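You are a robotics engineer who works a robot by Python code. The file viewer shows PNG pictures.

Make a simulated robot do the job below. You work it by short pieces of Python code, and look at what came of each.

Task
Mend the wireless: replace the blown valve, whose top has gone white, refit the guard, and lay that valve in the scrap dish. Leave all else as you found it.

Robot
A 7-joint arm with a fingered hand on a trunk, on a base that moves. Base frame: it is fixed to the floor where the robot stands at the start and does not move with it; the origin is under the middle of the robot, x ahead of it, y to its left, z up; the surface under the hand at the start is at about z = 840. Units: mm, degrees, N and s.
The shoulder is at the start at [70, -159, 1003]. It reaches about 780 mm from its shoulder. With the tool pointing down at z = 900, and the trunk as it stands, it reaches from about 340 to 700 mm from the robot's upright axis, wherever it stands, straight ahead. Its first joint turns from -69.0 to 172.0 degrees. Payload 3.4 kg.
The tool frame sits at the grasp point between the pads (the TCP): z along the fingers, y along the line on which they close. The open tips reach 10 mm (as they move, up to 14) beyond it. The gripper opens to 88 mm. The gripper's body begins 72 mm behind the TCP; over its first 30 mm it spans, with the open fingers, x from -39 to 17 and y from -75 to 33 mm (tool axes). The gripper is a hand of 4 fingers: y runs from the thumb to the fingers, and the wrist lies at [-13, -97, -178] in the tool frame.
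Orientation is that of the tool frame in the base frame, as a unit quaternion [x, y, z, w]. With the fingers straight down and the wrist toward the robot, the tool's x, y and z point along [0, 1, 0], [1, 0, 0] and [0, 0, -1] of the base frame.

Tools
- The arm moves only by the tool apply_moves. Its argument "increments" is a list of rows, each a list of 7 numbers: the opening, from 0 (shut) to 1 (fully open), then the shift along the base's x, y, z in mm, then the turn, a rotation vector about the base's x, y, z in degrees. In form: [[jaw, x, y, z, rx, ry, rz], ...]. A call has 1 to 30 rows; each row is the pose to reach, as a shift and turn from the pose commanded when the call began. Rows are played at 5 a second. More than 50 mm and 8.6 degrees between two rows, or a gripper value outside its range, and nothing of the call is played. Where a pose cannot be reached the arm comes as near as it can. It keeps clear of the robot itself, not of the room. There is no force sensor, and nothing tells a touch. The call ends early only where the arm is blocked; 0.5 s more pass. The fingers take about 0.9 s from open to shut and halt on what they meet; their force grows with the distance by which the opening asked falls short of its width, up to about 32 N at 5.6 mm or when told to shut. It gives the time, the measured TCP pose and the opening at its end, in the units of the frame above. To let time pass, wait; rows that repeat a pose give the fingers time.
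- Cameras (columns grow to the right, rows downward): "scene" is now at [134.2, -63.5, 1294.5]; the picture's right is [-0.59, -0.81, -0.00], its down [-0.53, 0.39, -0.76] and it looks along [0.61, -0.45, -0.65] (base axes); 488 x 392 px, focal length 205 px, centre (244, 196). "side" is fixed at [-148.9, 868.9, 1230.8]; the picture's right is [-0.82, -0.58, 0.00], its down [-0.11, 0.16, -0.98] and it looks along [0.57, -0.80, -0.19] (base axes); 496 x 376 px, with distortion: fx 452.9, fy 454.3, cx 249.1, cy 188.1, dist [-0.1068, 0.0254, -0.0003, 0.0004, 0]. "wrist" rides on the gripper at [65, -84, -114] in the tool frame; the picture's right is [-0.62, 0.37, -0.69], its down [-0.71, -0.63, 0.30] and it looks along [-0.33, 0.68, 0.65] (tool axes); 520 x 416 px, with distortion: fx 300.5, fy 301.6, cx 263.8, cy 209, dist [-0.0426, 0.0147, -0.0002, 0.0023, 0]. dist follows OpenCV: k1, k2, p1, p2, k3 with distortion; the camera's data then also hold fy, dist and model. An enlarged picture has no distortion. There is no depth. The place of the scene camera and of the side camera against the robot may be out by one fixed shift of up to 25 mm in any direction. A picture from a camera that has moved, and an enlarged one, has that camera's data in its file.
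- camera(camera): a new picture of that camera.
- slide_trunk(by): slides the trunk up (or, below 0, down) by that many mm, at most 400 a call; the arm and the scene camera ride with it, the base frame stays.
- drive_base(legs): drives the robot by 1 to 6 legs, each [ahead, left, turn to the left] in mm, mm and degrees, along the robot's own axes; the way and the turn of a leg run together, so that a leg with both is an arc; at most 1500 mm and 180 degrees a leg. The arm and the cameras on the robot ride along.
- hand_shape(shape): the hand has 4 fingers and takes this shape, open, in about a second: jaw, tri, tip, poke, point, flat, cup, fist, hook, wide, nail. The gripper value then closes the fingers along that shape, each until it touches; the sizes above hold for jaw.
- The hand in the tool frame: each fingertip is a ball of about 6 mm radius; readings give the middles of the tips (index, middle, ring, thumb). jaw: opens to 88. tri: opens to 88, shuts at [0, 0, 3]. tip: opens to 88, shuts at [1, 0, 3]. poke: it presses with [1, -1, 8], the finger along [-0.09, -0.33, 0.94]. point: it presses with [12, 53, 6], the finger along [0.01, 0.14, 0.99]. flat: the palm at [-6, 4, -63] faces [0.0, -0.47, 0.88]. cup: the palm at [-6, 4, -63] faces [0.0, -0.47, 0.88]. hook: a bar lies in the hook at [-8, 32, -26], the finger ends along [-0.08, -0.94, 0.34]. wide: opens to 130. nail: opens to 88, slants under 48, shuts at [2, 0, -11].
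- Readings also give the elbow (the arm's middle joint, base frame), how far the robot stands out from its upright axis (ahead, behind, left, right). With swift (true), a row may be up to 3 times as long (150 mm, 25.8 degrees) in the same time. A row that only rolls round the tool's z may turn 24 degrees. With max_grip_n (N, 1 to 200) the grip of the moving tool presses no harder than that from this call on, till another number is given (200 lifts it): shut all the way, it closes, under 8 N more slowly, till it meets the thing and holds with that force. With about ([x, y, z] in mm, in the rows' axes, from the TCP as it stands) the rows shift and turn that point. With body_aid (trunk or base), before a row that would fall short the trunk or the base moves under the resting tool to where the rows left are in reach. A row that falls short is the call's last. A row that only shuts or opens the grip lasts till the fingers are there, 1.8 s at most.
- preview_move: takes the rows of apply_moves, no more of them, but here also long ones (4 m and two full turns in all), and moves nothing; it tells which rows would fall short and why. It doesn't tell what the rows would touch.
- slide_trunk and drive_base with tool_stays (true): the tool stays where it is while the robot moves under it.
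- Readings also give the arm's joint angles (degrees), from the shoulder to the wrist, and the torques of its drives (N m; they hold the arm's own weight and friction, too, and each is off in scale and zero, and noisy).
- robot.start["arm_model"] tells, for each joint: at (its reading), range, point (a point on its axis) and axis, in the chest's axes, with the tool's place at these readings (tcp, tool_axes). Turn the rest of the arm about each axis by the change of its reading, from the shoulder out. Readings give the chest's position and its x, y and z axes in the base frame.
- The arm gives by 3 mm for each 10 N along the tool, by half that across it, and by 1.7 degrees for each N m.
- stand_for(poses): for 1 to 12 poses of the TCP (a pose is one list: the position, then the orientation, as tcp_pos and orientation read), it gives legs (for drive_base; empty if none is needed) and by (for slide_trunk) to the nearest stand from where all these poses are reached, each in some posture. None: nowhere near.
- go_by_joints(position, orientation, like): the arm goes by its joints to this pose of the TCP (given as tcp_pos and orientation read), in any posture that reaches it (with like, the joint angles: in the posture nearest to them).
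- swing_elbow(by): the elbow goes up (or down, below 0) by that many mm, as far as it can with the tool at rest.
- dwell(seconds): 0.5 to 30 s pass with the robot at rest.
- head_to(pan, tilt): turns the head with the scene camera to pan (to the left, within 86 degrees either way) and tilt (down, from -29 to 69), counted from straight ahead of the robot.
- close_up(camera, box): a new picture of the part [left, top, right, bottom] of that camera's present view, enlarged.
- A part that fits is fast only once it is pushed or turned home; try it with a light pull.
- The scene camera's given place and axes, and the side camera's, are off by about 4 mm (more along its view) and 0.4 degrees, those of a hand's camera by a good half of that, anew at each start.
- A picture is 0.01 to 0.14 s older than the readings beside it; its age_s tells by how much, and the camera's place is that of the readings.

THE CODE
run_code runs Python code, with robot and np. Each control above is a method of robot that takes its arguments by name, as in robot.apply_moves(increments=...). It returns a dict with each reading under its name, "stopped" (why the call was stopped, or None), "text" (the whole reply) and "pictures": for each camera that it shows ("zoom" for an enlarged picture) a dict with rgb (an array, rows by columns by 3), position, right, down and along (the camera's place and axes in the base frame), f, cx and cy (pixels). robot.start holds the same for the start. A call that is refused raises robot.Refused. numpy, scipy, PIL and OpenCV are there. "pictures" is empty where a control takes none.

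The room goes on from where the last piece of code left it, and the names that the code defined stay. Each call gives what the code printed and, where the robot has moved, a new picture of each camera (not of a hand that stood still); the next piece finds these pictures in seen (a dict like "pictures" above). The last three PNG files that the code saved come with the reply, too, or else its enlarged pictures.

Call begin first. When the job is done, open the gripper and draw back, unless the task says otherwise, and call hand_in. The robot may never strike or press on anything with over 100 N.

Request:
begin()

```text
The code runs in /workdir/runs/start0.
t: 0.0
tcp_pos: [318.4, -447.7, 1162.6]
orientation: [0.707, 0.707, -0.001, -0.001]
opening: 87.5
shape: jaw
fingertips: [[5.2, 49.2, 1.9], [-9.4, 49.4, 3.2], [-23.2, 50.2, -0.6], [0.0, -49.5, 1.1]]
joint angles: [169.6, 0.3, -73.4, 79.3, 44.9, -85.2, -71.1]
joint torques: [4.45, -4.88, 0.13, -4.87, 0.49, 0.17, 0.06]
elbow: [126.8, -186.2, 1274.3]
trunk travel left (down, up): [-625.0, 215.0]
robot x, y, heading: [1.7, -0.9, -0.0]
stands out: [383.0, 225.0, 226.0, 505.0]
chest position: [-0.2, -2.0, 1002.4]
chest axes: [[1.0, 0.0, 0.0], [0.0, 1.0, 0.0014], [0.0, -0.0014, 1.0]]
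head pan, tilt: [-36.2, 40.7]
at 0 s; pictures: scene, wrist, side
```

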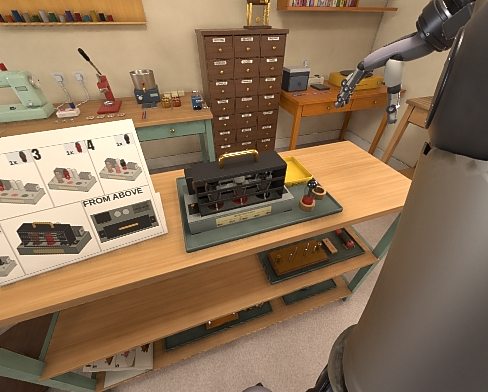

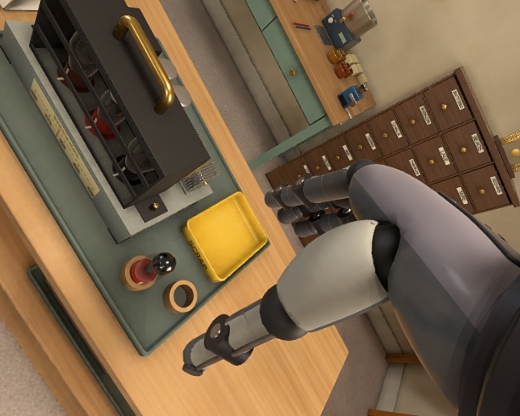

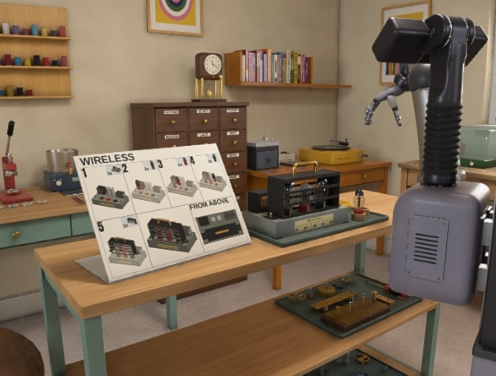

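```python
print(robot.start.keys())
print(robot.start['arm_model'])
r=robot.close_up(camera='side',box=[70,140,260,290])
r=robot.close_up(camera='scene',box=[170,130,350,260])
r=robot.close_up(camera='scene',box=[0,115,170,290])
```

```text
dict_keys(['stopped', 'text', 't', 'tcp_pos', 'orientation', 'opening', 'shape', 'fingertips', 'joint angles', 'joint torques', 'elbow', 'trunk travel left (down, up)', 'robot x, y, heading', 'stands out', 'chest position', 'chest axes', 'head pan, tilt', 'pictures', 'arm_model'])
{'at': [169.61, 0.25, -73.42, 79.34, 44.93, -85.17, -71.09], 'range': [[-66.0, 170.0], [-23.0, 147.0], [-147.0, 147.0], [2.0, 144.0], [-164.0, 164.0], [-115.0, 115.0], [-172.0, 172.0]], 'point': [[70.0, -90.7, 0.4], [70.0, -157.4, 0.5], [85.2, -157.7, 83.0], [128.5, -185.6, 274.1], [160.9, -268.8, 314.0], [222.2, -456.1, 339.5], [255.3, -456.2, 295.6]], 'axis': [[0.0, -1.0, 0.0014], [0.9836, -0.0003, -0.1804], [0.1804, -0.0031, 0.9836], [0.9429, 0.2851, -0.172], [0.3084, -0.9425, 0.1285], [-0.7562, -0.3249, -0.568], [0.601, -0.0017, -0.7992]], 'slides': [False, False, False, False, False, False, False], 'tcp': [318.9, -443.9, 161.6], 'tool_axes': [[0.0002, 1.0, -0.0019], [1.0, -0.0002, -0.001], [-0.001, -0.0019, -1.0]]}
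at 0 s; pictures: 002_zoom.png, 003_zoom.png, 004_zoom.png
```

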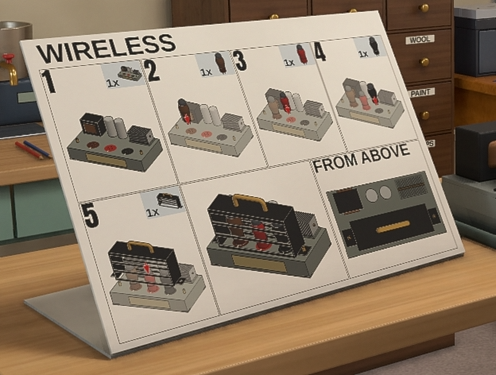

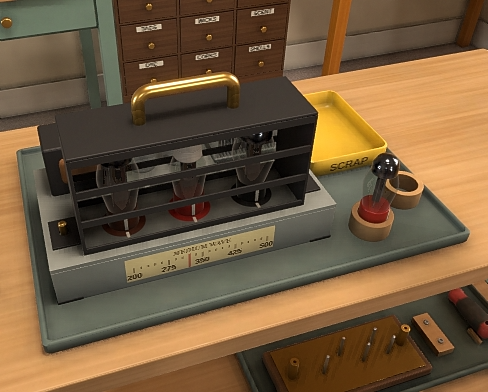

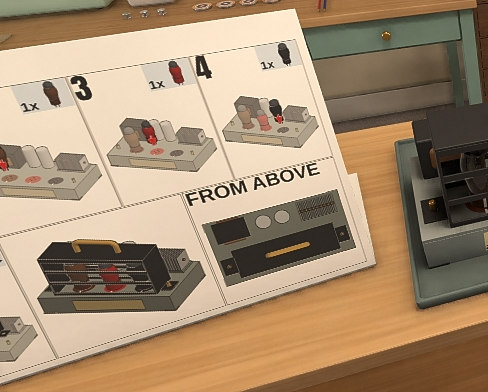

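```python
r=robot.close_up(camera='scene',box=[200,160,282,226])
r=robot.close_up(camera='scene',box=[275,155,345,225])
r=robot.close_up(camera='wrist',box=[100,220,220,330])
```

```text
at 0 s; pictures: 005_zoom.png, 006_zoom.png, 007_zoom.png
```

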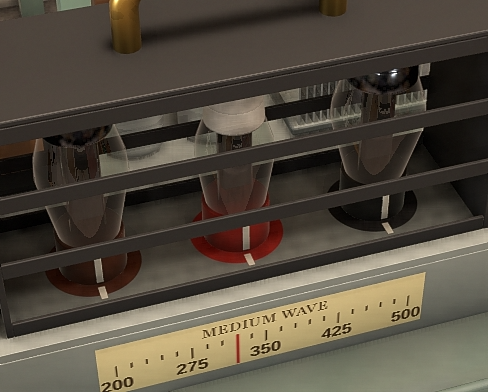

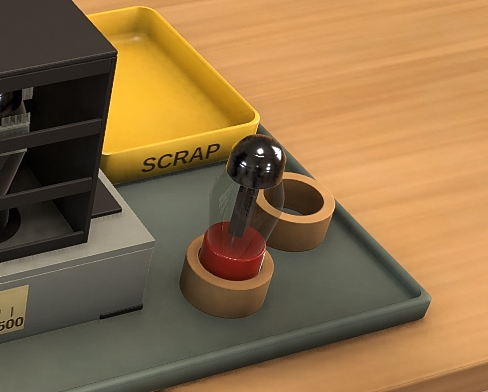

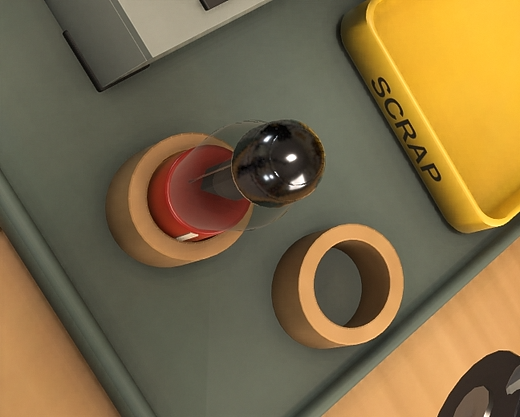

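```python
r=robot.close_up(camera='wrist',box=[20,20,240,250])
r=robot.close_up(camera='side',box=[95,195,200,280])
r=robot.close_up(camera='side',box=[235,150,400,260])
```

```text
at 0 s; pictures: 008_zoom.png, 009_zoom.png, 010_zoom.png
```

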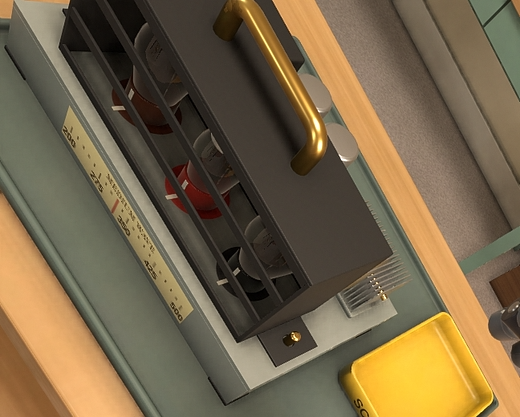

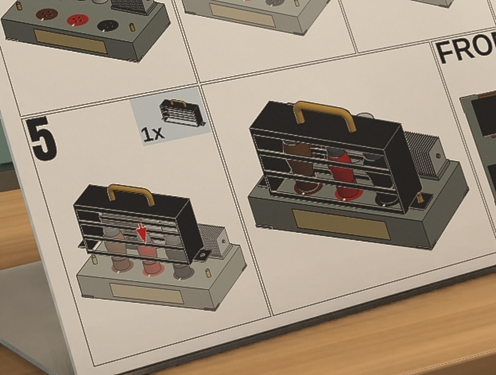

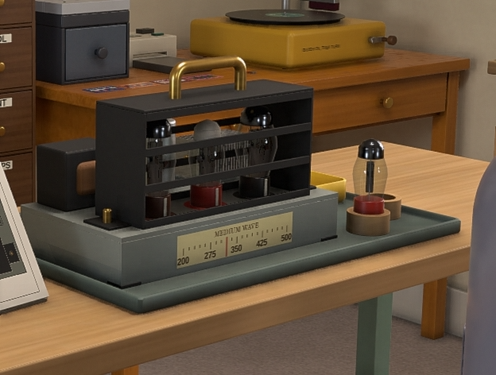

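```python
import cv2, json, os
from PIL import Image
from scipy.spatial.transform import Rotation as Rot
np.set_printoptions(precision=2,suppress=True)
P=robot.start['pictures']
for k,v in P.items(): print(k,{a:b for a,b in v.items() if a!='rgb'})
print({a:b for a,b in r['pictures']['zoom'].items() if a!='rgb'})
print(os.listdir('.'))
def ray(c,u,v):
    fx=c['f']; fy=c.get('fy',fx) or fx
    if c.get('dist') is not None:
        K=np.array([[fx,0,c['cx']],[0,fy,c['cy']],[0,0,1.]])
        x,y=cv2.undistortPoints(np.array([[[u,v]]],float),K,np.array(c['dist'],float))[0,0]
    else:
        x,y=(u-c['cx'])/fx,(v-c['cy'])/fy
    d=x*np.array(c['right'])+y*np.array(c['down'])+np.array(c['along'])
    return np.array(c['position'],float),d/np.linalg.norm(d)
def proj(c,p):
    p=np.atleast_2d(np.array(p,float))-np.array(c['position'])
    q=np.stack([p@np.array(c['right']),p@np.array(c['down']),p@np.array(c['along'])],1)
    fx=c['f']; fy=c.get('fy',fx) or fx
    K=np.array([[fx,0,c['cx']],[0,fy,c['cy']],[0,0,1.]])
    d=np.array(c['dist'],float) if c.get('dist') is not None else np.zeros(5)
    return cv2.projectPoints(q,np.zeros(3),np.zeros(3),K,d)[0][:,0]
def onz(c,u,v,z):
    o,d=ray(c,u,v); return o+d*(z-o[2])/d[2]
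def tri(*obs):
    A=np.zeros((3,3));b=np.zeros(3);rs=[]
    for c,u,v in obs:
        o,d=ray(c,u,v);M=np.eye(3)-np.outer(d,d);A+=M;b+=M@o;rs.append((o,M))
    p=np.linalg.solve(A,b)
    return p,[round(float(np.linalg.norm(M@(p-o))),1) for o,M in rs]
def zoom(cam,box):
    return robot.close_up(camera=cam,box=[float(b) for b in box])['pictures']['zoom']
zs=zoom('scene',[170,130,350,260]); zw=zoom('wrist',[20,20,240,250]); zd=zoom('side',[235,150,400,260])
zs2=zoom('scene',[275,155,345,225]); zw2=zoom('wrist',[100,220,220,330])
print('handle foot L',tri((zs,139,120),(zw,225,35),(zd,176,97)))
print('handle foot R',tri((zs,233,104),(zw,302,168),(zd,240,88)))
print('top front right',tri((zs,318,111),(zw,313,283),(zd,313,88)))
print('top back right',tri((zs,284,75),(zw,392,254)))
print('top front left',tri((zs,62,148),(zd,126,104)))
print('spare top',tri((zs2,257,152),(zw2,288,158),(zd,370,146)))
print('empty ring',tri((zs2,295,197),(zw2,352,278)))
print('chassis corner FR top',tri((zs,335,204),(zw,250,390),(zd,339,194)))
print('red mark',tri((zs,194,219),(zw,170,197)))
print('tray FR corner',tri((zs,468,235),(P['wrist'],143,353),(zd,459,221)))
```

```text
scene {'position': array([ 134.2,  -63.5, 1294.5]), 'right': array([-0.59, -0.81, -0.  ]), 'down': array([-0.53,  0.39, -0.76]), 'along': array([ 0.61, -0.45, -0.65]), 'f': 205.0, 'cx': 244.0, 'cy': 196.0, 'age_s': 0.022}
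wrist {'position': array([ 235.2, -381.5, 1276.4]), 'right': array([ 0.37, -0.62,  0.69]), 'down': array([-0.63, -0.71, -0.3 ]), 'along': array([ 0.68, -0.32, -0.65]), 'f': 300.5, 'cx': 263.8, 'cy': 209.0, 'fy': 301.6, 'dist': array([-0.04,  0.01, -0.  ,  0.  ,  0.  ]), 'model': 'radial', 'age_s': 0.035}
side {'position': array([-148.9,  868.9, 1230.8]), 'right': array([-0.82, -0.58,  0.  ]), 'down': array([-0.11,  0.16, -0.98]), 'along': array([ 0.57, -0.8 , -0.19]), 'f': 452.9, 'cx': 249.1, 'cy': 188.1, 'fy': 454.3, 'dist': array([-0.11,  0.03, -0.  ,  0.  ,  0.  ]), 'model': 'radial', 'age_s': 0.097}
{'position': array([-148.9,  868.9, 1230.8]), 'right': array([-0.82, -0.58,  0.  ]), 'down': array([-0.11,  0.16, -0.98]), 'along': array([ 0.57, -0.8 , -0.19]), 'f': 1343.7, 'cx': 41.8, 'cy': 136.6, 'age_s': 0.097}
['now.json', '.link', '.new', '.mark', '.shown', 'printed.txt', 'pics']
handle foot L (array([ 497.08, -262.99, 1023.76]), [5.9, 4.5, 9.6])
handle foot R (array([ 469.62, -344.72, 1024.64]), [5.4, 5.9, 9.8])
top front right (array([ 415.58, -397.52, 1023.85]), [6.3, 8.0, 11.7])
top back right (array([ 474.91, -412.22, 1035.7 ]), [0.5, 0.5])
top front left (array([ 509.54, -195.63, 1019.01]), [3.2, 3.2])
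spare top (array([ 382.92, -472.46,  953.47]), [7.2, 9.1, 11.8])
empty ring (array([ 390.78, -525.73,  907.17]), [4.9, 4.9])
chassis corner FR top (array([ 398.31, -427.63,  908.3 ]), [7.2, 9.5, 13.1])
red mark (array([ 462.23, -294.4 ,  923.16]), [1.0, 1.0])
tray FR corner (array([ 310.04, -546.92,  864.38]), [7.8, 13.0, 12.9])
at 0 s; pictures: 013_zoom.png, 014_zoom.png, 015_zoom.png
```

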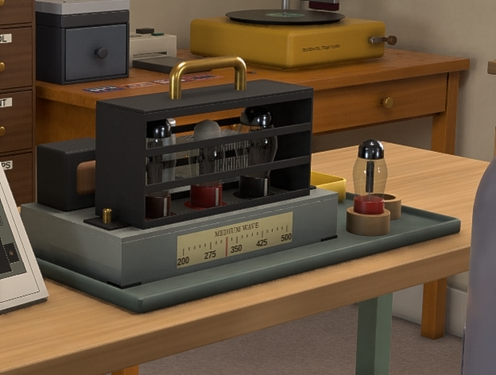

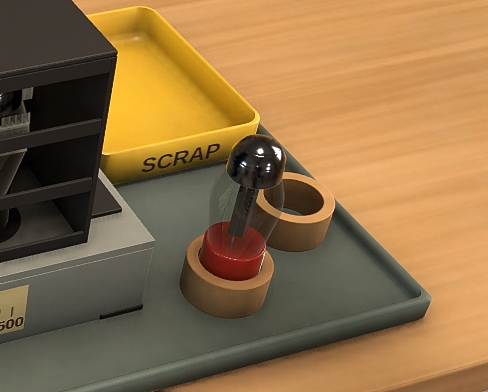

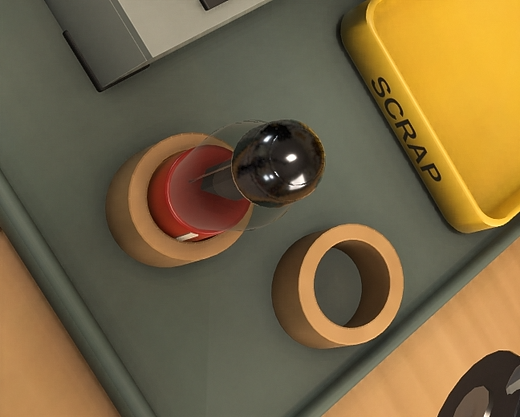

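```python
S={'last':robot.start,'jaw':1.0}
S['p']=np.array(robot.start['tcp_pos'],float); S['R']=Rot.from_quat(robot.start['orientation'])
R0=Rot.from_matrix(np.array([[0,1,0],[1,0,0],[0,0,-1.]]).T)
def Ry(yaw,pitch=0,roll=0):
    # yaw about base z ; pitch about tool x ; roll about tool y
    return Rot.from_euler('z',yaw,degrees=True)*R0*Rot.from_euler('x',pitch,degrees=True)*Rot.from_euler('y',roll,degrees=True)
def rows_for(wps,step=30,astep=6):
    p0,Rc=S['p'],S['R']; p,R=p0,Rc; j=S['jaw']; rows=[]
    for wp in wps:
        q=np.array(wp[0],float) if wp[0] is not None else p
        Q=wp[1] if len(wp)>1 and wp[1] is not None else R
        jj=wp[2] if len(wp)>2 and wp[2] is not None else j
        rv=(Q*R.inv()).as_rotvec()
        n=max(1,int(np.ceil(np.linalg.norm(q-p)/step)),int(np.ceil(np.degrees(np.linalg.norm(rv))/astep)))
        for i in range(1,n+1):
            pi=p+(q-p)*i/n; Ri=Rot.from_rotvec(rv*i/n)*R
            rows.append((jj,pi,Ri))
        p,R,j=q,Q,jj
    return rows
def enc(rows):
    return [[float(j)]+[float(a) for a in (p-S['p'])]+[float(a) for a in np.degrees((R*S['R'].inv()).as_rotvec())] for j,p,R in rows]
def rep(r):
    p=np.array(r['tcp_pos']);R=Rot.from_quat(r['orientation'])
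    print('t',r['t'],'tcp',p,'err',p-S['p'],'rot err',np.degrees((R*S['R'].inv()).as_rotvec()),'open',r['opening'],'stopped',r['stopped'])
    print('  q',r['joint angles'],'tau',r['joint torques'])
def go(wps,step=30,astep=6,quiet=False,**kw):
    rows=rows_for(wps,step,astep)
    while rows:
        ch,rows=rows[:30],rows[30:]
        r=robot.apply_moves(increments=enc(ch),**kw)
        S['jaw'],S['p'],S['R']=ch[-1]; S['last']=r
        if r['stopped'] or np.linalg.norm(np.array(r['tcp_pos'])-S['p'])>8:
            rep(r); print(r['text']); return r
    if not quiet: rep(r)
    return r
def prev(wps):
    rows=rows_for(wps,1e4,170)
    print(robot.preview_move(increments=enc(rows))['text'])
def sync(r):
    S['p']=np.array(r['tcp_pos'],float);S['R']=Rot.from_quat(r['orientation']);S['last']=r
def cam(c='wrist'):
    return robot.camera(camera=c)['pictures'][c]
def save(img,name,scale=1):
    im=Image.fromarray(np.asarray(img).astype('uint8'))
    if scale!=1: im=im.resize((int(im.width*scale),int(im.height*scale)),Image.LANCZOS)
    im.save(name)
prev([([400,-300,1170],Ry(-18.5)),([483,-304,1200],),([483,-304,1050],),([483,-304,980],),([383,-475,1050],),([383,-475,930],)])
print(robot.stand_for(poses=[[483,-304,1220]+list(Ry(-18.5).as_quat()),[483,-304,960]+list(Ry(-18.5).as_quat()),[383,-475,920]+list(Ry(-18.5).as_quat())])['text'])
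```

```text
would fall short: row 1, 2, 3 (row 1: the arm would meet the robot's body; short by 64.0 mm and 7.0 degrees; another posture of the arm reaches the last pose; with body_aid the robot looks for a place from which the rows are in reach)
fingertips at the last pose, as now bent (base frame): [[432.0, -484.0, 929.0], [428.0, -498.0, 928.0], [424.0, -511.0, 931.0], [336.0, -457.0, 929.0]]
legs: []
by: 100.0
at 0 s; pictures: scene, wrist, side
```

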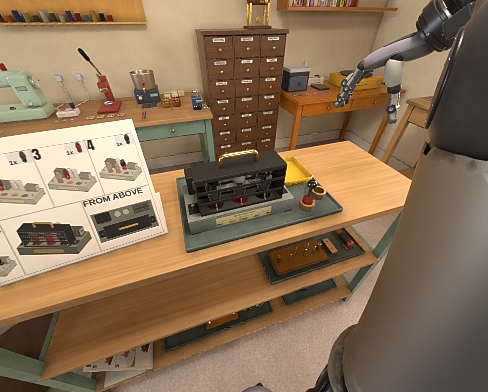

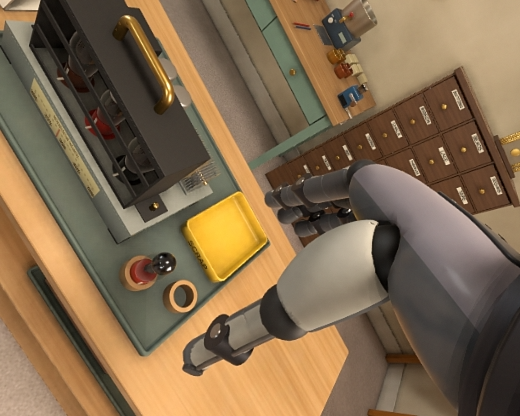

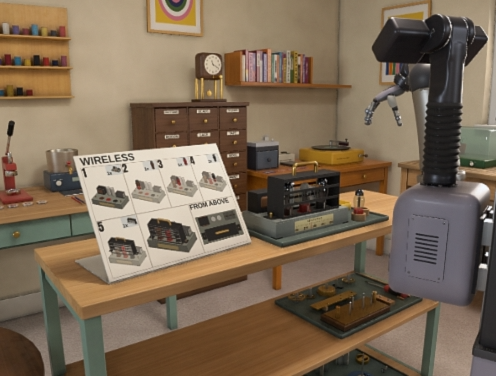

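```python
W0=P['wrist']; SC0=P['scene']
r=robot.slide_trunk(by=180,tool_stays=True); print(r['text']); sync(r)
S['R']=R0
prev([([400,-300,1170],Ry(-18.5)),([483,-304,1220],),([483,-304,1050],),([483,-304,960],),([383,-475,1050],),([383,-475,920],)])
```

```text
t: 3.2
tcp_pos: [318.2, -447.7, 1162.3]
orientation: [0.707, 0.707, 0.0, -0.001]
opening: 87.5
shape: jaw
fingertips: [[5.2, 49.2, 1.9], [-9.4, 49.4, 3.2], [-23.2, 50.2, -0.6], [0.0, -49.5, 1.1]]
joint angles: [168.8, 3.3, -67.7, 111.0, 53.1, -57.6, -94.6]
joint torques: [4.32, -4.8, 0.35, -4.53, 0.48, 0.08, 0.03]
elbow: [134.7, -201.0, 1453.0]
trunk travel left (down, up): [-805.0, 35.0]
robot x, y, heading: [1.7, -0.9, -0.0]
stands out: [383.0, 225.0, 226.0, 502.0]
chest position: [0.5, -2.6, 1182.4]
chest axes: [[1.0, 0.0, 0.0001], [0.0, 1.0, 0.0014], [-0.0001, -0.0014, 1.0]]
head pan, tilt: [-36.2, 40.7]
would fall short: row 1 (row 1: joint 2, 6 at its end (1 is at the shoulder); short by 27.0 mm and 3.0 degrees; another posture of the arm reaches the last pose; with body_aid the robot looks for a place from which the rows are in reach)
fingertips at the last pose, as now bent (base frame): [[432.0, -484.0, 919.0], [428.0, -498.0, 918.0], [424.0, -511.0, 921.0], [336.0, -457.0, 920.0]]
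at 3 s; pictures: scene, wrist, side
```

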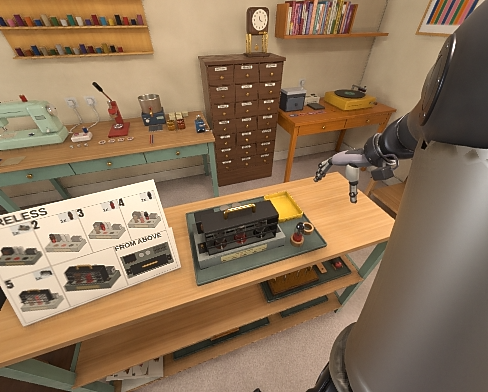

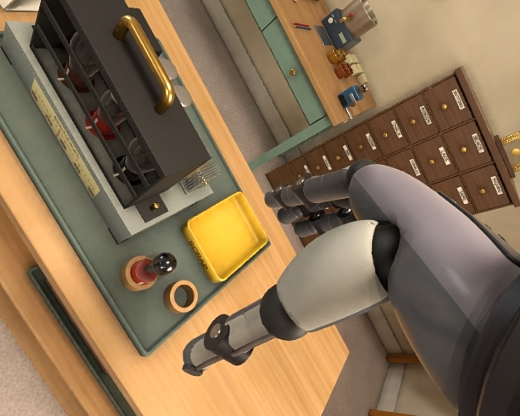

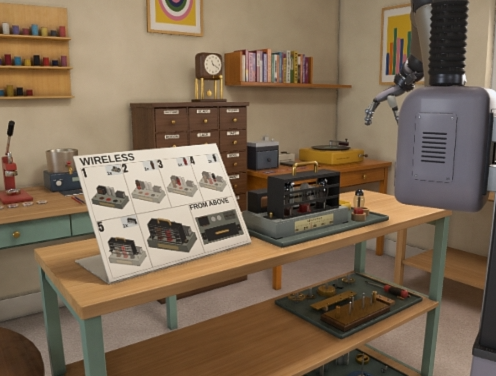

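```python
AM=robot.start['arm_model']
at=np.array(AM['at']);rng=np.array(AM['range']);pts=np.array(AM['point']);axs=np.array(AM['axis']);axs/=np.linalg.norm(axs,axis=1)[:,None]
T0=np.array(AM['tcp']);TA=Rot.from_matrix(np.array(AM['tool_axes']).T)
def fk(q,chest=None):
    chest=np.array(S['last']['chest position']) if chest is None else chest
    R=np.eye(3);t=np.zeros(3);J=[]
    for i in range(7):
        J.append(R@pts[i]+t+chest)
        Ri=cv2.Rodrigues(axs[i]*np.radians(q[i]-at[i]))[0]
        t=t+R@(pts[i]-Ri@pts[i]);R=R@Ri
    return R@T0+t+chest,R@TA.as_matrix(),J
from scipy.optimize import least_squares
def ik(p,R,q0,chest=None,w=0.02,qref=None):
    Rm=R.as_matrix(); mid=rng.mean(1); half=(rng[:,1]-rng[:,0])/2
    def f(q):
        a,b,_=fk(q,chest)
        return np.r_[a-p,300*cv2.Rodrigues(b@Rm.T)[0].ravel(),((q-mid)/half)**3*w*50]
    s=least_squares(f,np.clip(q0,rng[:,0]+1,rng[:,1]-1),bounds=(rng[:,0],rng[:,1]))
    return s.x,np.linalg.norm(s.fun[:6])
print(fk(S['last']['joint angles'])[0])
rs=np.random.RandomState(0)
sol=[]
for k in range(30):
    q,e=ik(np.array([483,-304,1100.]),Ry(-18.5),rs.uniform(rng[:,0],rng[:,1]))
    if e<2 and not any(np.abs(q-s).max()<10 for s in sol):
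        sol.append(q);print(q,e,'elbow',fk(q)[2][3])
```

```text
[ 319.28 -446.94 1163.69]
[  59.62   74.89  142.61  115.51   63.09   91.12 -130.57] 0.003346800732885498 elbow [ 159.16 -425.63 1157.44]
[  65.36  -23.   -135.78  115.5   -47.62  107.57  135.7 ] 0.009177623006389208 elbow [ 320.12  -69.18 1090.62]
[ 128.64   79.38   66.04  115.52   72.31   77.8  -125.09] 0.0012620043469859681 elbow [ 137.95 -430.13 1222.3 ]
[ 125.37   79.63   69.64  115.51 -108.05  -78.4    54.69] 0.0008389332607365356 elbow [ 138.67 -430.35 1219.45]
[ -42.83  101.49 -123.45  115.51 -106.6   -76.08   55.43] 0.0017389001497844013 elbow [ 135.72 -429.33 1230.62]
[ 101.38   80.17   95.74  115.51   69.44   82.21 -126.65] 0.0010653456366107948 elbow [ 144.09 -430.79 1200.92]
[  65.22   76.52  135.95  115.5  -115.52  -89.29   50.32] 0.0028314914016590496 elbow [ 155.7  -427.47 1166.42]
[ 157.09  -12.14  -33.2   115.53 -113.27   25.34  121.93] 0.007166347513436395 elbow [ 200.29 -116.12 1428.47]
at 3 s; pictures: none, as the robot has not moved
```

```python
SC1=seen['scene']
U=np.array([np.sin(np.radians(18.5)),np.cos(np.radians(18.5)),0]);Wd=np.array([U[1],-U[0],0])
def uw(p): return np.array([p@U,p@Wd,p[2]])
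for n,(u,v) in dict(tFR=(394,217),tBR=(336,163),trayFR=(327,245),trayBR=(288,190),trayFL=(197,283),trayBL=(186,213),tF=(100,320),boardR=(180,268)).items():
    p=onz(SC1,u,v,850); print(n,p,uw(p))
print('handle',uw(np.array([483,-304,1050.])))
for q0 in ([101,80,96,115,69,82,-126],[125,80,70,115,-108,-78,55],S['last']['joint angles']):
    print()
    for p in ([483,-304,1200],[483,-304,1050],[483,-304,960],[383,-475,1050],[383,-475,920],[470,-520,900],[380,-700,1200],[380,-700,990]):
        q,e=ik(np.array(p,float),Ry(-18.5),np.array(q0,float)); print(p,q.round(),round(e,1),fk(q)[2][3].round())
```

```text
tFR [ 240.95 -915.6   850.  ] [-791.83  519.02  850.  ]
tBR [  640.48 -1087.24   850.  ] [-827.83  952.37  850.  ]
trayFR [ 318.51 -573.5   850.  ] [-442.8   484.03  850.  ]
trayBR [ 629.02 -688.57  850.  ] [-453.4  815.   850. ]
trayFL [ 469.82 -126.38  850.  ] [ 29.23 485.65 850.  ]
trayBL [ 775.81 -226.54  850.  ] [ 31.34 807.6  850.  ]
tF [532.54 135.37 850.  ] [297.35 462.07 850.  ]
boardR [ 549.63 -103.92  850.  ] [ 75.85 554.2  850.  ]
handle [-135.03  554.5  1050.  ]

[483, -304, 1200] [ 130.   73.   80.  105.   81.   90. -132.] 0.0 [ 158. -418. 1251.]
[483, -304, 1050] [ 108.   82.   79.  118.   65.   74. -122.] 0.0 [ 135. -433. 1199.]
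[483, -304, 960] [ 105.   81.   65.  118.   53.   61. -113.] 0.0 [ 139. -433. 1189.]
[383, -475, 1050] [  98.  111.   93.  111.   79.   65. -159.] 0.0 [  -1. -432. 1175.]
[383, -475, 920] [  94.  109.   72.  110.   66.   42. -151.] 0.0 [   4. -433. 1170.]
[470, -520, 900] [ 101.   89.   59.   82.   81.   34. -161.] 0.0 [ 104. -439. 1175.]
[380, -700, 1200] [  49.  106.  147.   75.   87.   66. -172.] 111.0 [  39. -433. 1242.]
[380, -700, 990] [  49.  103.  114.   76.   90.   36. -172.] 86.1 [  50. -438. 1217.]

[483, -304, 1200] [131.  72.  79. 105. -99. -90.  48.] 0.0 [ 158. -418. 1252.]
[483, -304, 1050] [ 122.   81.   65.  118. -114.  -72.   58.] 0.0 [ 134. -433. 1208.]
[483, -304, 960] [ 113.   81.   56.  118. -126.  -60.   67.] 0.0 [ 140. -432. 1196.]
[383, -475, 1050] [ 111.  111.   84.  111. -104.  -70.   20.] 0.0 [   4. -432. 1154.]
[383, -475, 920] [ 101.  110.   66.  110. -114.  -45.   27.] 0.0 [   1. -431. 1158.]
[470, -520, 900] [108.  88.  51.  82. -99. -34.  19.] 0.0 [ 104. -439. 1176.]
[380, -700, 1200] [139.  66.  58.  11. -76. -80. -41.] 17.6 [ 171. -406. 1275.]
[380, -700, 990] [121.  84.  43.  34. -51. -54. -42.] 0.0 [ 125. -436. 1192.]

[483, -304, 1200] [165. -14. -36. 105.  42. -39. -34.] 0.0 [ 162. -108. 1444.]
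[483, -304, 1050] [154.  -5. -28. 118.  83. -16. -77.] 0.0 [ 216. -149. 1424.]
[483, -304, 960] [ 137.   -6.  -28.  118.  128.  -23. -116.] 0.0 [ 278. -145. 1372.]
[383, -475, 1050] [ 139.    5.  -64.  111.   92.  -51. -100.] 0.0 [ 262. -208. 1383.]
[383, -475, 920] [ 122.   15.  -53.  110.  116.  -50. -121.] 0.0 [ 304. -253. 1309.]
[470, -520, 900] [ 129.   39.  -30.   82.   82.  -20. -103.] 0.0 [ 249. -347. 1294.]
[380, -700, 1200] [139.  56. -55.  11.  39. -77. -50.] 17.6 [ 171. -406. 1275.]
[380, -700, 990] [117.  57. -49.  34.  62. -57. -73.] 0.0 [ 197. -407. 1227.]
at 3 s; pictures: none, as the robot has not moved
```

```python
r=robot.head_to(pan=-80,tilt=60); a=cam('scene'); save(a['rgb'],'a.png',1.6)
r=robot.head_to(pan=-20,tilt=68); b=cam('scene'); save(b['rgb'],'b.png',1.6)
print(r['text'])
```

```text
t: 6.4
tcp_pos: [318.2, -447.8, 1162.8]
orientation: [0.707, 0.707, -0.001, -0.001]
opening: 87.5
shape: jaw
fingertips: [[5.2, 49.2, 1.9], [-9.4, 49.4, 3.2], [-23.2, 50.2, -0.6], [0.0, -49.5, 1.1]]
joint angles: [168.8, 3.3, -67.7, 111.0, 53.0, -57.7, -94.5]
joint torques: [4.61, -5.09, 0.15, -4.77, 0.45, -0.02, 0.06]
elbow: [134.7, -201.0, 1453.0]
trunk travel left (down, up): [-805.0, 35.0]
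robot x, y, heading: [1.7, -0.9, -0.0]
stands out: [383.0, 225.0, 226.0, 502.0]
chest position: [0.6, -2.6, 1182.3]
chest axes: [[1.0, 0.0, 0.0], [0.0, 1.0, 0.0014], [0.0, -0.0014, 1.0]]
head pan, tilt: [-20.1, 68.0]
at 6 s; pictures: scene, wrist, side, a.png, b.png
```

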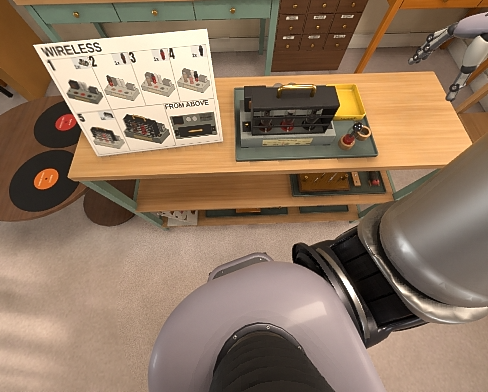

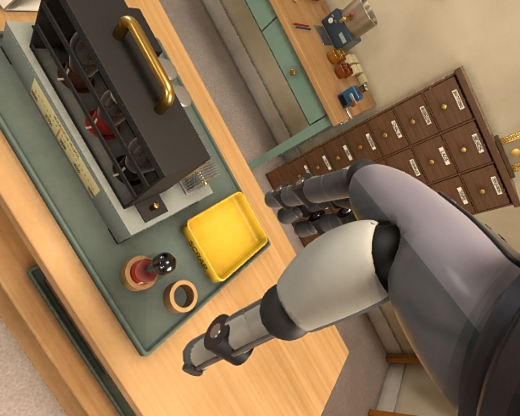

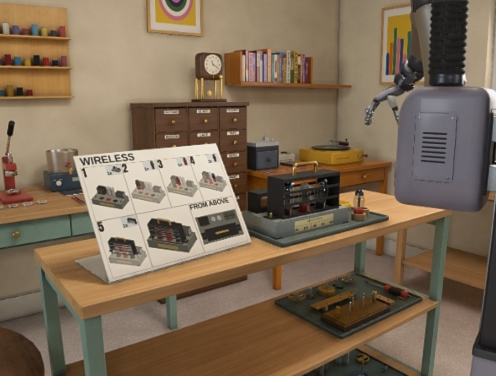

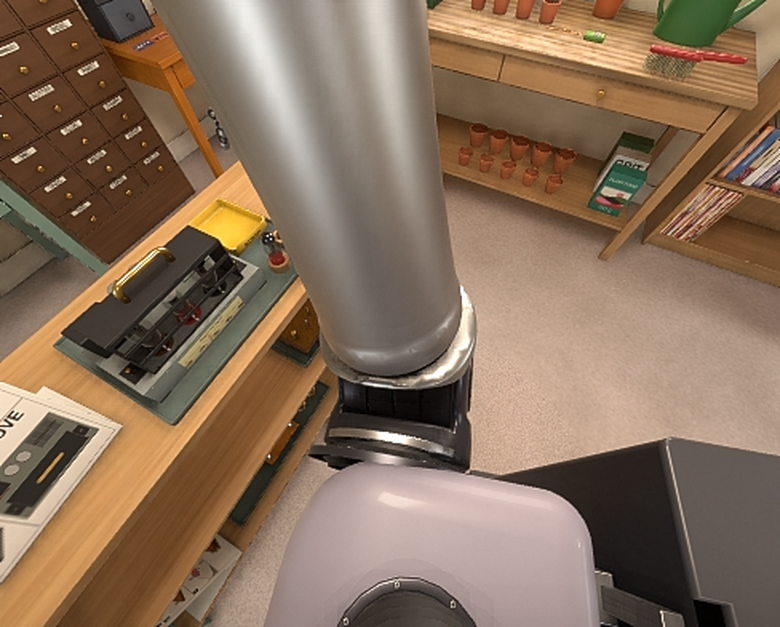

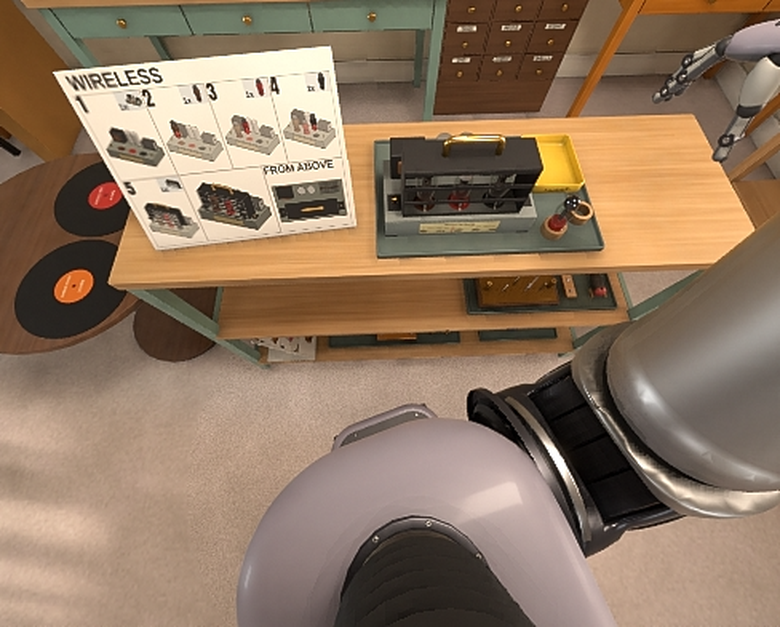

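```python
r=robot.head_to(pan=-20,tilt=55)
r=robot.drive_base(legs=[[-45,-145,0]]); print(r['text']); sync(r)
r=robot.swing_elbow(by=-270); print(r['text']); sync(r)
```

```text
t: 9.4
tcp_pos: [272.2, -598.6, 1161.7]
orientation: [0.709, 0.706, 0.001, -0.002]
opening: 87.5
shape: jaw
fingertips: [[5.2, 49.2, 1.9], [-9.4, 49.4, 3.2], [-23.2, 50.2, -0.6], [0.0, -49.5, 1.1]]
joint angles: [168.8, 3.3, -67.7, 110.9, 53.0, -57.7, -94.5]
joint torques: [5.06, -5.71, 0.42, -4.5, 0.5, 0.03, 0.08]
elbow: [88.8, -354.4, 1451.9]
trunk travel left (down, up): [-805.0, 35.0]
robot x, y, heading: [-46.5, -149.8, -0.2]
stands out: [382.0, 247.0, 265.0, 504.0]
chest position: [-45.1, -152.1, 1182.7]
chest axes: [[1.0, -0.004, 0.0003], [0.004, 1.0, 0.0026], [-0.0003, -0.0026, 1.0]]
head pan, tilt: [-20.1, 55.0]
t: 11.5
tcp_pos: [271.7, -596.8, 1162.6]
orientation: [0.708, 0.706, 0.0, -0.001]
opening: 87.5
shape: jaw
fingertips: [[5.2, 49.2, 1.9], [-9.4, 49.4, 3.2], [-23.2, 50.2, -0.6], [0.0, -49.5, 1.1]]
joint angles: [107.8, 1.6, -109.3, 111.1, 102.1, -114.7, -106.8]
joint torques: [9.46, -0.99, -3.75, -2.07, 0.36, -0.08, 0.09]
elbow: [286.1, -343.1, 1277.5]
out of reach, approached as far as the arm can: row 1
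trunk travel left (down, up): [-805.0, 35.0]
robot x, y, heading: [-46.5, -149.9, -0.2]
stands out: [405.0, 247.0, 265.0, 505.0]
chest position: [-43.4, -151.1, 1183.7]
chest axes: [[1.0, -0.0039, -0.0003], [0.0039, 1.0, 0.0013], [0.0003, -0.0013, 1.0]]
head pan, tilt: [-20.1, 55.0]
at 11 s; pictures: scene, wrist, side
```

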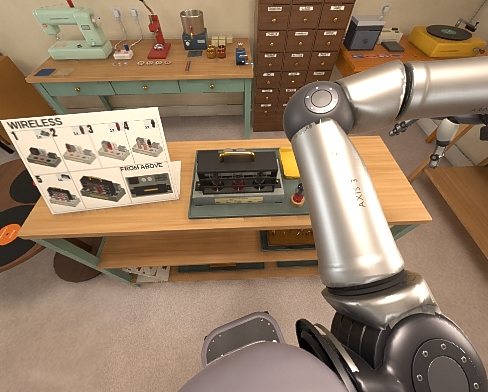

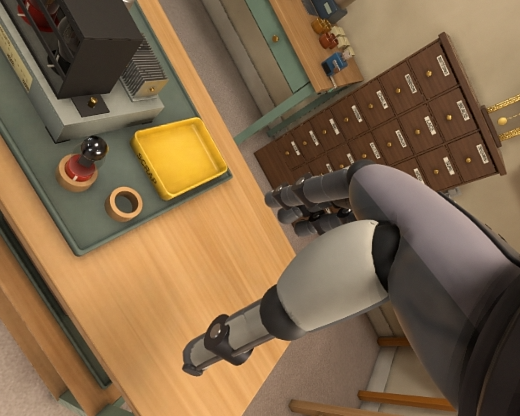

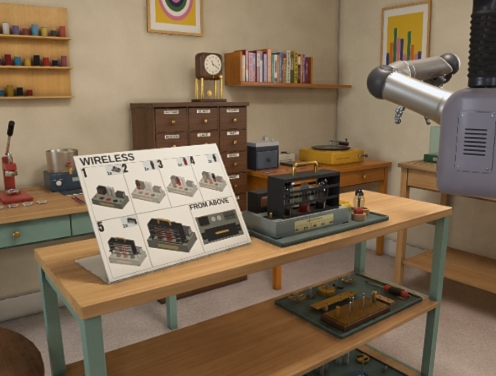

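```python
q0=np.array(S['last']['joint angles'])
for like in ([125,80,70,115,-108,-78,55],[101,80,96,115,69,82,-126]):
    print()
    for p in ([330,-600,1200],[483,-304,1200],[483,-304,1050],[483,-304,960],[383,-475,1050],[383,-475,920],[470,-520,900],[366,-765,1200],[366,-765,990]):
        q,e=ik(np.array(p,float),Ry(-18.5),np.array(like,float)); print(p,q.round(),round(e,1),fk(q)[2][3].round())
qT,e=ik(np.array([330,-600,1200.]),Ry(-18.5),np.array([125,80,70,115,-108,-78,55.]))
for s in np.linspace(0,1,9):
    p,R,J=fk(q0+(qT-q0)*s); print(p.round(),J[3].round(),J[5].round())
```

```text
[330, -600, 1200] [ 136.   98.   88.  105. -100.  -99.   21.] 0.0 [  20. -590. 1177.]
[483, -304, 1200] [130.  47.  75. 100. -96. -87.  69.] 0.0 [ 192. -495. 1313.]
[483, -304, 1050] [ 122.   50.   60.  113. -111.  -71.   84.] 0.0 [ 202. -507. 1278.]
[483, -304, 960] [ 112.   48.   55.  113. -123.  -65.   94.] 0.0 [ 221. -502. 1245.]
[383, -475, 1050] [ 108.   95.   81.  128. -114.  -76.   53.] 0.0 [  30. -590. 1181.]
[383, -475, 920] [  98.   94.   64.  126. -136.  -57.   67.] 0.0 [  37. -589. 1173.]
[470, -520, 900] [ 105.   77.   53.  100. -125.  -43.   61.] 0.0 [ 113. -576. 1190.]
[366, -765, 1200] [ 132.   82.   85.   53. -100.  -87.  -14.] 0.0 [  78. -581. 1228.]
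[366, -765, 990] [117.  98.  64.  70. -88. -54. -10.] 0.0 [  22. -589. 1168.]

[330, -600, 1200] [ 118.   98.  104.  105.   82.   97. -159.] 0.0 [  13. -589. 1185.]
[483, -304, 1200] [ 131.   47.   74.  100.   85.   86. -111.] 0.0 [ 191. -495. 1315.]
[483, -304, 1050] [110.  53.  75. 113.  64.  79. -99.] 0.0 [ 207. -517. 1241.]
[483, -304, 960] [ 96.  53.  74. 113.  51.  73. -93.] 0.0 [ 216. -516. 1198.]
[383, -475, 1050] [ 107.   95.   83.  128.   66.   75. -127.] 0.0 [  30. -590. 1182.]
[383, -475, 920] [  87.   93.   75.  126.   44.   56. -113.] 0.0 [  38. -589. 1177.]
[470, -520, 900] [  99.   78.   60.  100.   54.   44. -120.] 0.0 [ 111. -577. 1184.]
[366, -765, 1200] [  62.   97.  147.   79.   81.   79. -172.] 60.7 [  23. -588. 1213.]
[366, -765, 990] [  56.  101.  113.   82.   90.   42. -172.] 37.7 [   9. -588. 1210.]
[ 275. -595. 1164.] [ 289. -343. 1278.] [ 179. -608. 1341.]
[ 207. -532. 1054.] [ 275. -402. 1278.] [ 154. -659. 1203.]
[ 166. -446. 1027.] [ 252. -452. 1273.] [ 156. -644. 1072.]
[ 140. -397. 1042.] [ 224. -493. 1264.] [ 198. -583.  986.]
[ 128. -388. 1046.] [ 192. -525. 1254.] [ 270. -512.  971.]
[ 152. -398. 1027.] [ 156. -552. 1242.] [ 343. -467. 1032.]
[ 225. -422. 1023.] [ 115. -572. 1227.] [ 378. -469. 1148.]
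[ 312. -483. 1080.] [  69. -586. 1206.] [ 345. -515. 1278.]
[ 330. -600. 1200.] [  20. -590. 1177.] [ 234. -581. 1378.]
at 11 s; pictures: none, as the robot has not moved
```

```python
def ik_elbow(p,R,q0,E):
    Rm=R.as_matrix()
    def f(q):
        a,b,J=fk(q)
        return np.r_[a-p,300*cv2.Rodrigues(b@Rm.T)[0].ravel(),0.05*(J[3]-E),0.002*(q-q0)]
    s=least_squares(f,np.clip(q0,rng[:,0]+1,rng[:,1]-1),bounds=(rng[:,0],rng[:,1]))
    return s.x,np.linalg.norm(s.fun[:6])
pT=np.array([290,-640,1160.]);RT=Ry(-10)
q,e=ik_elbow(pT,RT,q0,fk(q0)[2][3]);print(q.round(),e)
seq=[q]
for k in range(10):
    _,_,J=fk(q); ax=J[5]-J[1]; ax/=np.linalg.norm(ax)
    E=J[1]+Rot.from_rotvec(ax*np.radians(18)).apply(J[3]-J[1])
    if k==0 and E[2]<J[3][2]: sg=-1
    elif k==0: sg=1
    E=J[1]+Rot.from_rotvec(sg*ax*np.radians(18)).apply(J[3]-J[1])
    qn,e=ik_elbow(pT,RT,q,E)
    dev=max(np.linalg.norm(fk(q+(qn-q)*s)[0]-pT) for s in (.25,.5,.75))
    q=qn;seq.append(q);print(q.round(),round(e,1),fk(q)[2][3].round(),round(dev))
```

```text
[ 109.    5. -106.  104.  105. -105.  -96.] 0.05971247828142679
[123.   3. -97. 104.  93. -92. -98.] 0.0 [ 257. -349. 1340.] 2
[138.   2. -86. 104.  82. -78. -97.] 0.0 [ 215. -347. 1389.] 2
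[152.   4. -76. 104.  69. -64. -94.] 0.0 [ 162. -357. 1426.] 3
[166.   9. -67. 104.  53. -52. -86.] 0.0 [ 104. -377. 1446.] 3
[170.  11. -65. 104.  47. -49. -82.] 0.1 [  86. -385. 1448.] 0
[170.  11. -65. 104.  47. -49. -82.] 0.1 [  86. -385. 1448.] 0
[170.  11. -65. 104.  47. -49. -82.] 0.1 [  86. -385. 1448.] 0
[170.  11. -65. 104.  47. -49. -82.] 0.1 [  86. -385. 1448.] 0
[170.  11. -65. 104.  47. -49. -82.] 0.1 [  86. -385. 1448.] 0
[170.  11. -65. 104.  47. -49. -82.] 0.1 [  86. -385. 1448.] 0
at 11 s; pictures: none, as the robot has not moved
```

```python
pT=np.array([330,-790,1170.]);RT=Ry(-18.5)
q,e=ik_elbow(pT,RT,q0,fk(q0)[2][3]);print(q.round(),e,fk(q)[2][3].round())
seq=[q]
for k in range(11):
    _,_,J=fk(q); ax=J[5]-J[1]; ax/=np.linalg.norm(ax)
    E=J[1]+Rot.from_rotvec(sg*ax*np.radians(18)).apply(J[3]-J[1])
    qn,e=ik_elbow(pT,RT,q,E)
    dev=max(np.linalg.norm(fk(q+(qn-q)*s)[0]-pT) for s in (.25,.5,.75))
    q=qn;seq.append(q);print(q.round(),round(e,1),fk(q)[2][3].round(),round(dev))
```

```text
[ 116.   33. -103.   56.  107.  -89.  -71.] 0.6454228910263833 [ 222. -484. 1285.]
[126.  32. -93.  55.  91. -81. -72.] 0.0 [ 207. -481. 1315.] 2
[136.  32. -82.  55.  75. -73. -71.] 0.0 [ 184. -482. 1340.] 2
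[146.  34. -72.  55.  57. -66. -68.] 0.0 [ 156. -488. 1357.] 2
[155.  38. -62.  55.  39. -60. -62.] 0.0 [ 125. -499. 1366.] 2
[165.  42. -52.  55.  18. -56. -53.] 0.0 [  95. -513. 1364.] 3
[170.  46. -46.  55.   5. -55. -47.] 0.0 [  77. -523. 1359.] 1
[170.  46. -46.  55.   5. -55. -47.] 0.1 [  77. -523. 1358.] 0
[170.  46. -46.  55.   5. -55. -47.] 0.1 [  77. -523. 1358.] 0
[170.  46. -46.  55.   5. -55. -47.] 0.1 [  77. -523. 1358.] 0
[170.  46. -46.  55.   5. -55. -47.] 0.1 [  77. -523. 1358.] 0
[170.  46. -46.  55.   5. -55. -47.] 0.1 [  77. -523. 1358.] 0
at 11 s; pictures: none, as the robot has not moved
```

```python
pT=np.array([460,-700,1130.]);RT=Ry(-18.5)
q,e=ik_elbow(pT,RT,q0,fk(q0)[2][3]);print(q.round(),e,fk(q)[2][3].round())
seq=[q]
for k in range(12):
    _,_,J=fk(q); ax=J[5]-J[1]; ax/=np.linalg.norm(ax)
    E=J[1]+Rot.from_rotvec(sg*ax*np.radians(18)).apply(J[3]-J[1])
    qn,e=ik_elbow(pT,RT,q,E)
    dev=max(np.linalg.norm(fk(q+(qn-q)*s)[0]-pT) for s in (.25,.5,.75))
    q=qn;seq.append(q);print(q.round(),round(e,1),fk(q)[2][3].round(),round(dev))
prev([(pT,RT)])
```

```text
[110.  14. -90.  63. 103. -76. -62.] 0.23458496604099136 [ 276. -403. 1274.]
[120.  15. -78.  63.  88. -67. -63.] 0.0 [ 259. -407. 1309.] 3
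[129.  18. -65.  63.  72. -58. -61.] 0.0 [ 235. -419. 1337.] 3
[138.  23. -53.  63.  53. -50. -56.] 0.0 [ 207. -438. 1357.] 3
[145.  29. -41.  63.  31. -44. -46.] 0.0 [ 177. -462. 1365.] 4
[152.  37. -29.  63.   6. -41. -33.] 0.0 [ 149. -489. 1362.] 3
[157.  46. -17.  63. -20. -42. -20.] 0.0 [ 125. -516. 1347.] 3
[160.  55.  -4.  63. -43. -47.  -8.] 0.0 [ 107. -540. 1322.] 4
[159.  65.  12.  63. -63. -54.  -1.] 0.0 [  98. -559. 1290.] 5
[147.  74.  38.  63. -81. -63.   2.] 0.0 [  97. -572. 1253.] 8
[112.  78.  87.  63. -96. -72.   2.] 0.0 [ 106. -576. 1215.] 13
[  75.   74.  139.   63. -111.  -81.    0.] 0.0 [ 123. -573. 1181.] 11
[  70.   72.  147.   63. -115.  -83.   -1.] 0.1 [ 128. -571. 1173.] 1
every row is in reach
fingertips at the last pose, as now bent (base frame): [[509.0, -711.0, 1128.0], [505.0, -724.0, 1127.0], [501.0, -738.0, 1130.0], [413.0, -684.0, 1129.0]]
at 11 s; pictures: scene, wrist, side
```

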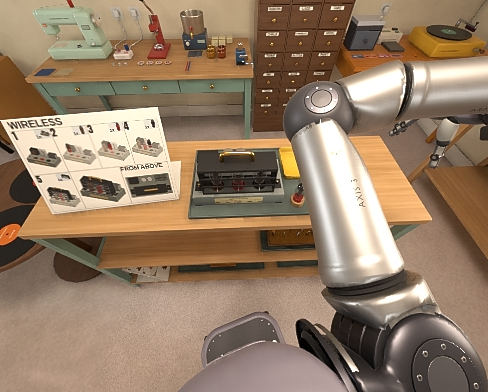

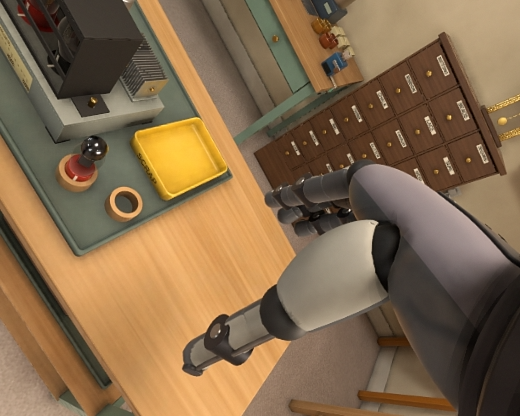

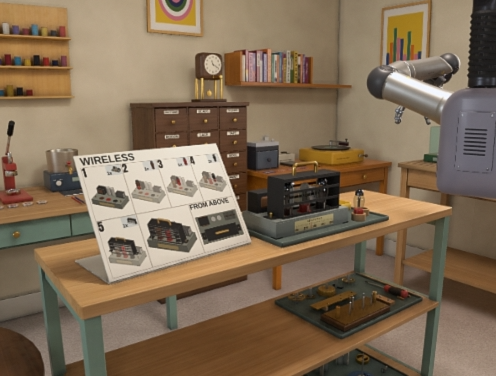

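```python
r=go([(pT,RT)])
for k in (2,4,6,8,9,10):
    r=robot.go_by_joints(position=[float(a) for a in pT],orientation=[float(a) for a in RT.as_quat()],like=[float(a) for a in seq[k]])
    S['last']=r; print(r['t'],r['tcp_pos'],r['joint angles'],r['elbow'],r['stopped'])
```

```text
t 14.5 tcp [ 461.4 -697.8 1130.5] err [1.4 2.2 0.5] rot err [ 0.32 -0.05  0.11] open 87.5 stopped None
  q [107.5, 13.0, -93.7, 63.6, 106.6, -78.5, -61.0] tau [12.2, -2.49, -4.01, -1.32, 0.37, 0.15, 0.02]
16.0 [459.6, -698.6, 1129.7] [130.6, 18.0, -63.1, 62.8, 68.3, -56.9, -59.5] [227.7, -420.1, 1338.7] None
17.5 [458.8, -699.8, 1130.9] [146.3, 29.5, -39.9, 63.0, 28.8, -43.6, -45.1] [175.4, -463.2, 1366.0] None
19.9 [459.2, -700.3, 1129.6] [156.2, 44.2, -18.6, 62.7, -16.6, -41.9, -21.1] [126.3, -511.6, 1350.0] None
21.4 [459.3, -699.3, 1131.2] [159.2, 62.0, 8.1, 62.8, -58.6, -52.7, -2.5] [99.3, -553.8, 1296.6] None
22.8 [459.2, -699.8, 1130.8] [148.7, 72.3, 35.1, 62.8, -78.7, -62.3, 1.9] [95.8, -568.5, 1257.7] None
24.5 [460.6, -699.6, 1129.2] [121.2, 77.3, 76.3, 62.7, -93.4, -70.9, 2.6] [103.0, -575.9, 1220.8] None
at 24 s; pictures: scene, wrist, side
```

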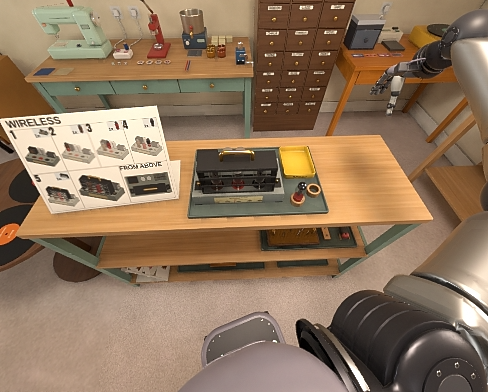

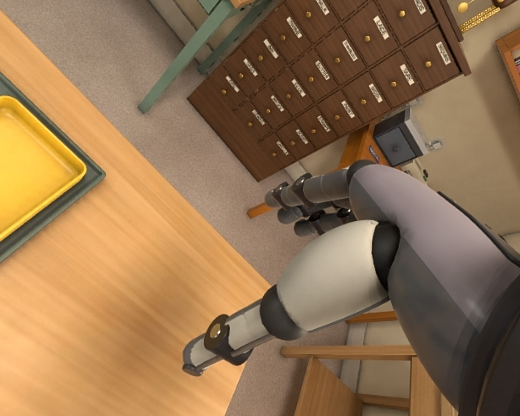

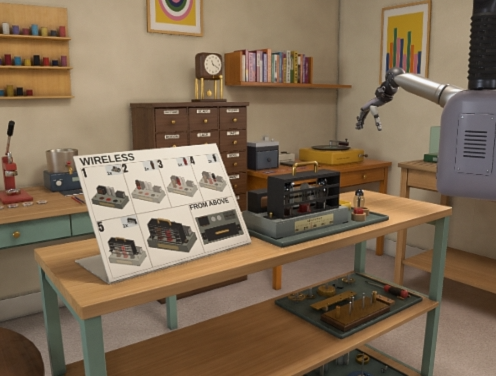

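```python
def X(u,w,z): return u*U+w*Wd+np.array([0,0,z])
RG=Ry(-18.5)
V={}
for n,p in dict(a=X(-330,470,1120),b=X(-200,460,1130),c=X(-60,470,1130),d=X(-135,540,1130)).items():
    go([(p,RG)],step=35); robot.dwell(seconds=0.5); V[n]=cam()
    if n!='d': save(V[n]['rgb'],f'v{n}.png',2)
```

```text
t 27.3 tcp [ 340.9 -463.3 1120.1] err [-0.1  -1.22  0.1 ] rot err [ 0.25  0.04 -0.05] open 87.5 stopped None
  q [129.4, 97.3, 78.4, 132.9, -104.5, -90.9, 51.2] tau [3.72, -4.45, 5.57, -1.25, -0.32, 0.44, 0.01]
t 29.2 tcp [ 372.8 -335.8 1128. ] err [ 0.03 -0.18 -2.  ] rot err [ 0.07 -0.09 -0.21] open 87.5 stopped None
  q [128.8, 69.6, 76.2, 133.2, -101.3, -91.3, 79.2] tau [7.33, -3.8, 5.94, -2.42, -0.26, 0.09, 0.03]
t 31.3 tcp [ 427.4 -205.2 1128.1] err [ 0.73  0.83 -1.9 ] rot err [ 0.07 -0.09 -0.14] open 87.5 stopped None
  q [122.2, 38.0, 78.4, 115.8, -100.5, -89.7, 94.0] tau [9.74, -0.2, 6.17, -2.25, -0.43, 0.15, 0.07]
t 33.3 tcp [ 469.9 -297.2 1130.4] err [0.64 2.17 0.4 ] rot err [ 0.07 -0.09 -0.14] open 87.5 stopped None
  q [122.4, 51.1, 74.8, 110.9, -103.7, -83.9, 77.1] tau [9.93, -2.15, 6.62, -2.06, -0.33, 0.15, 0.1]
at 34 s; pictures: scene, wrist, side, va.png, vb.png, vc.png
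```

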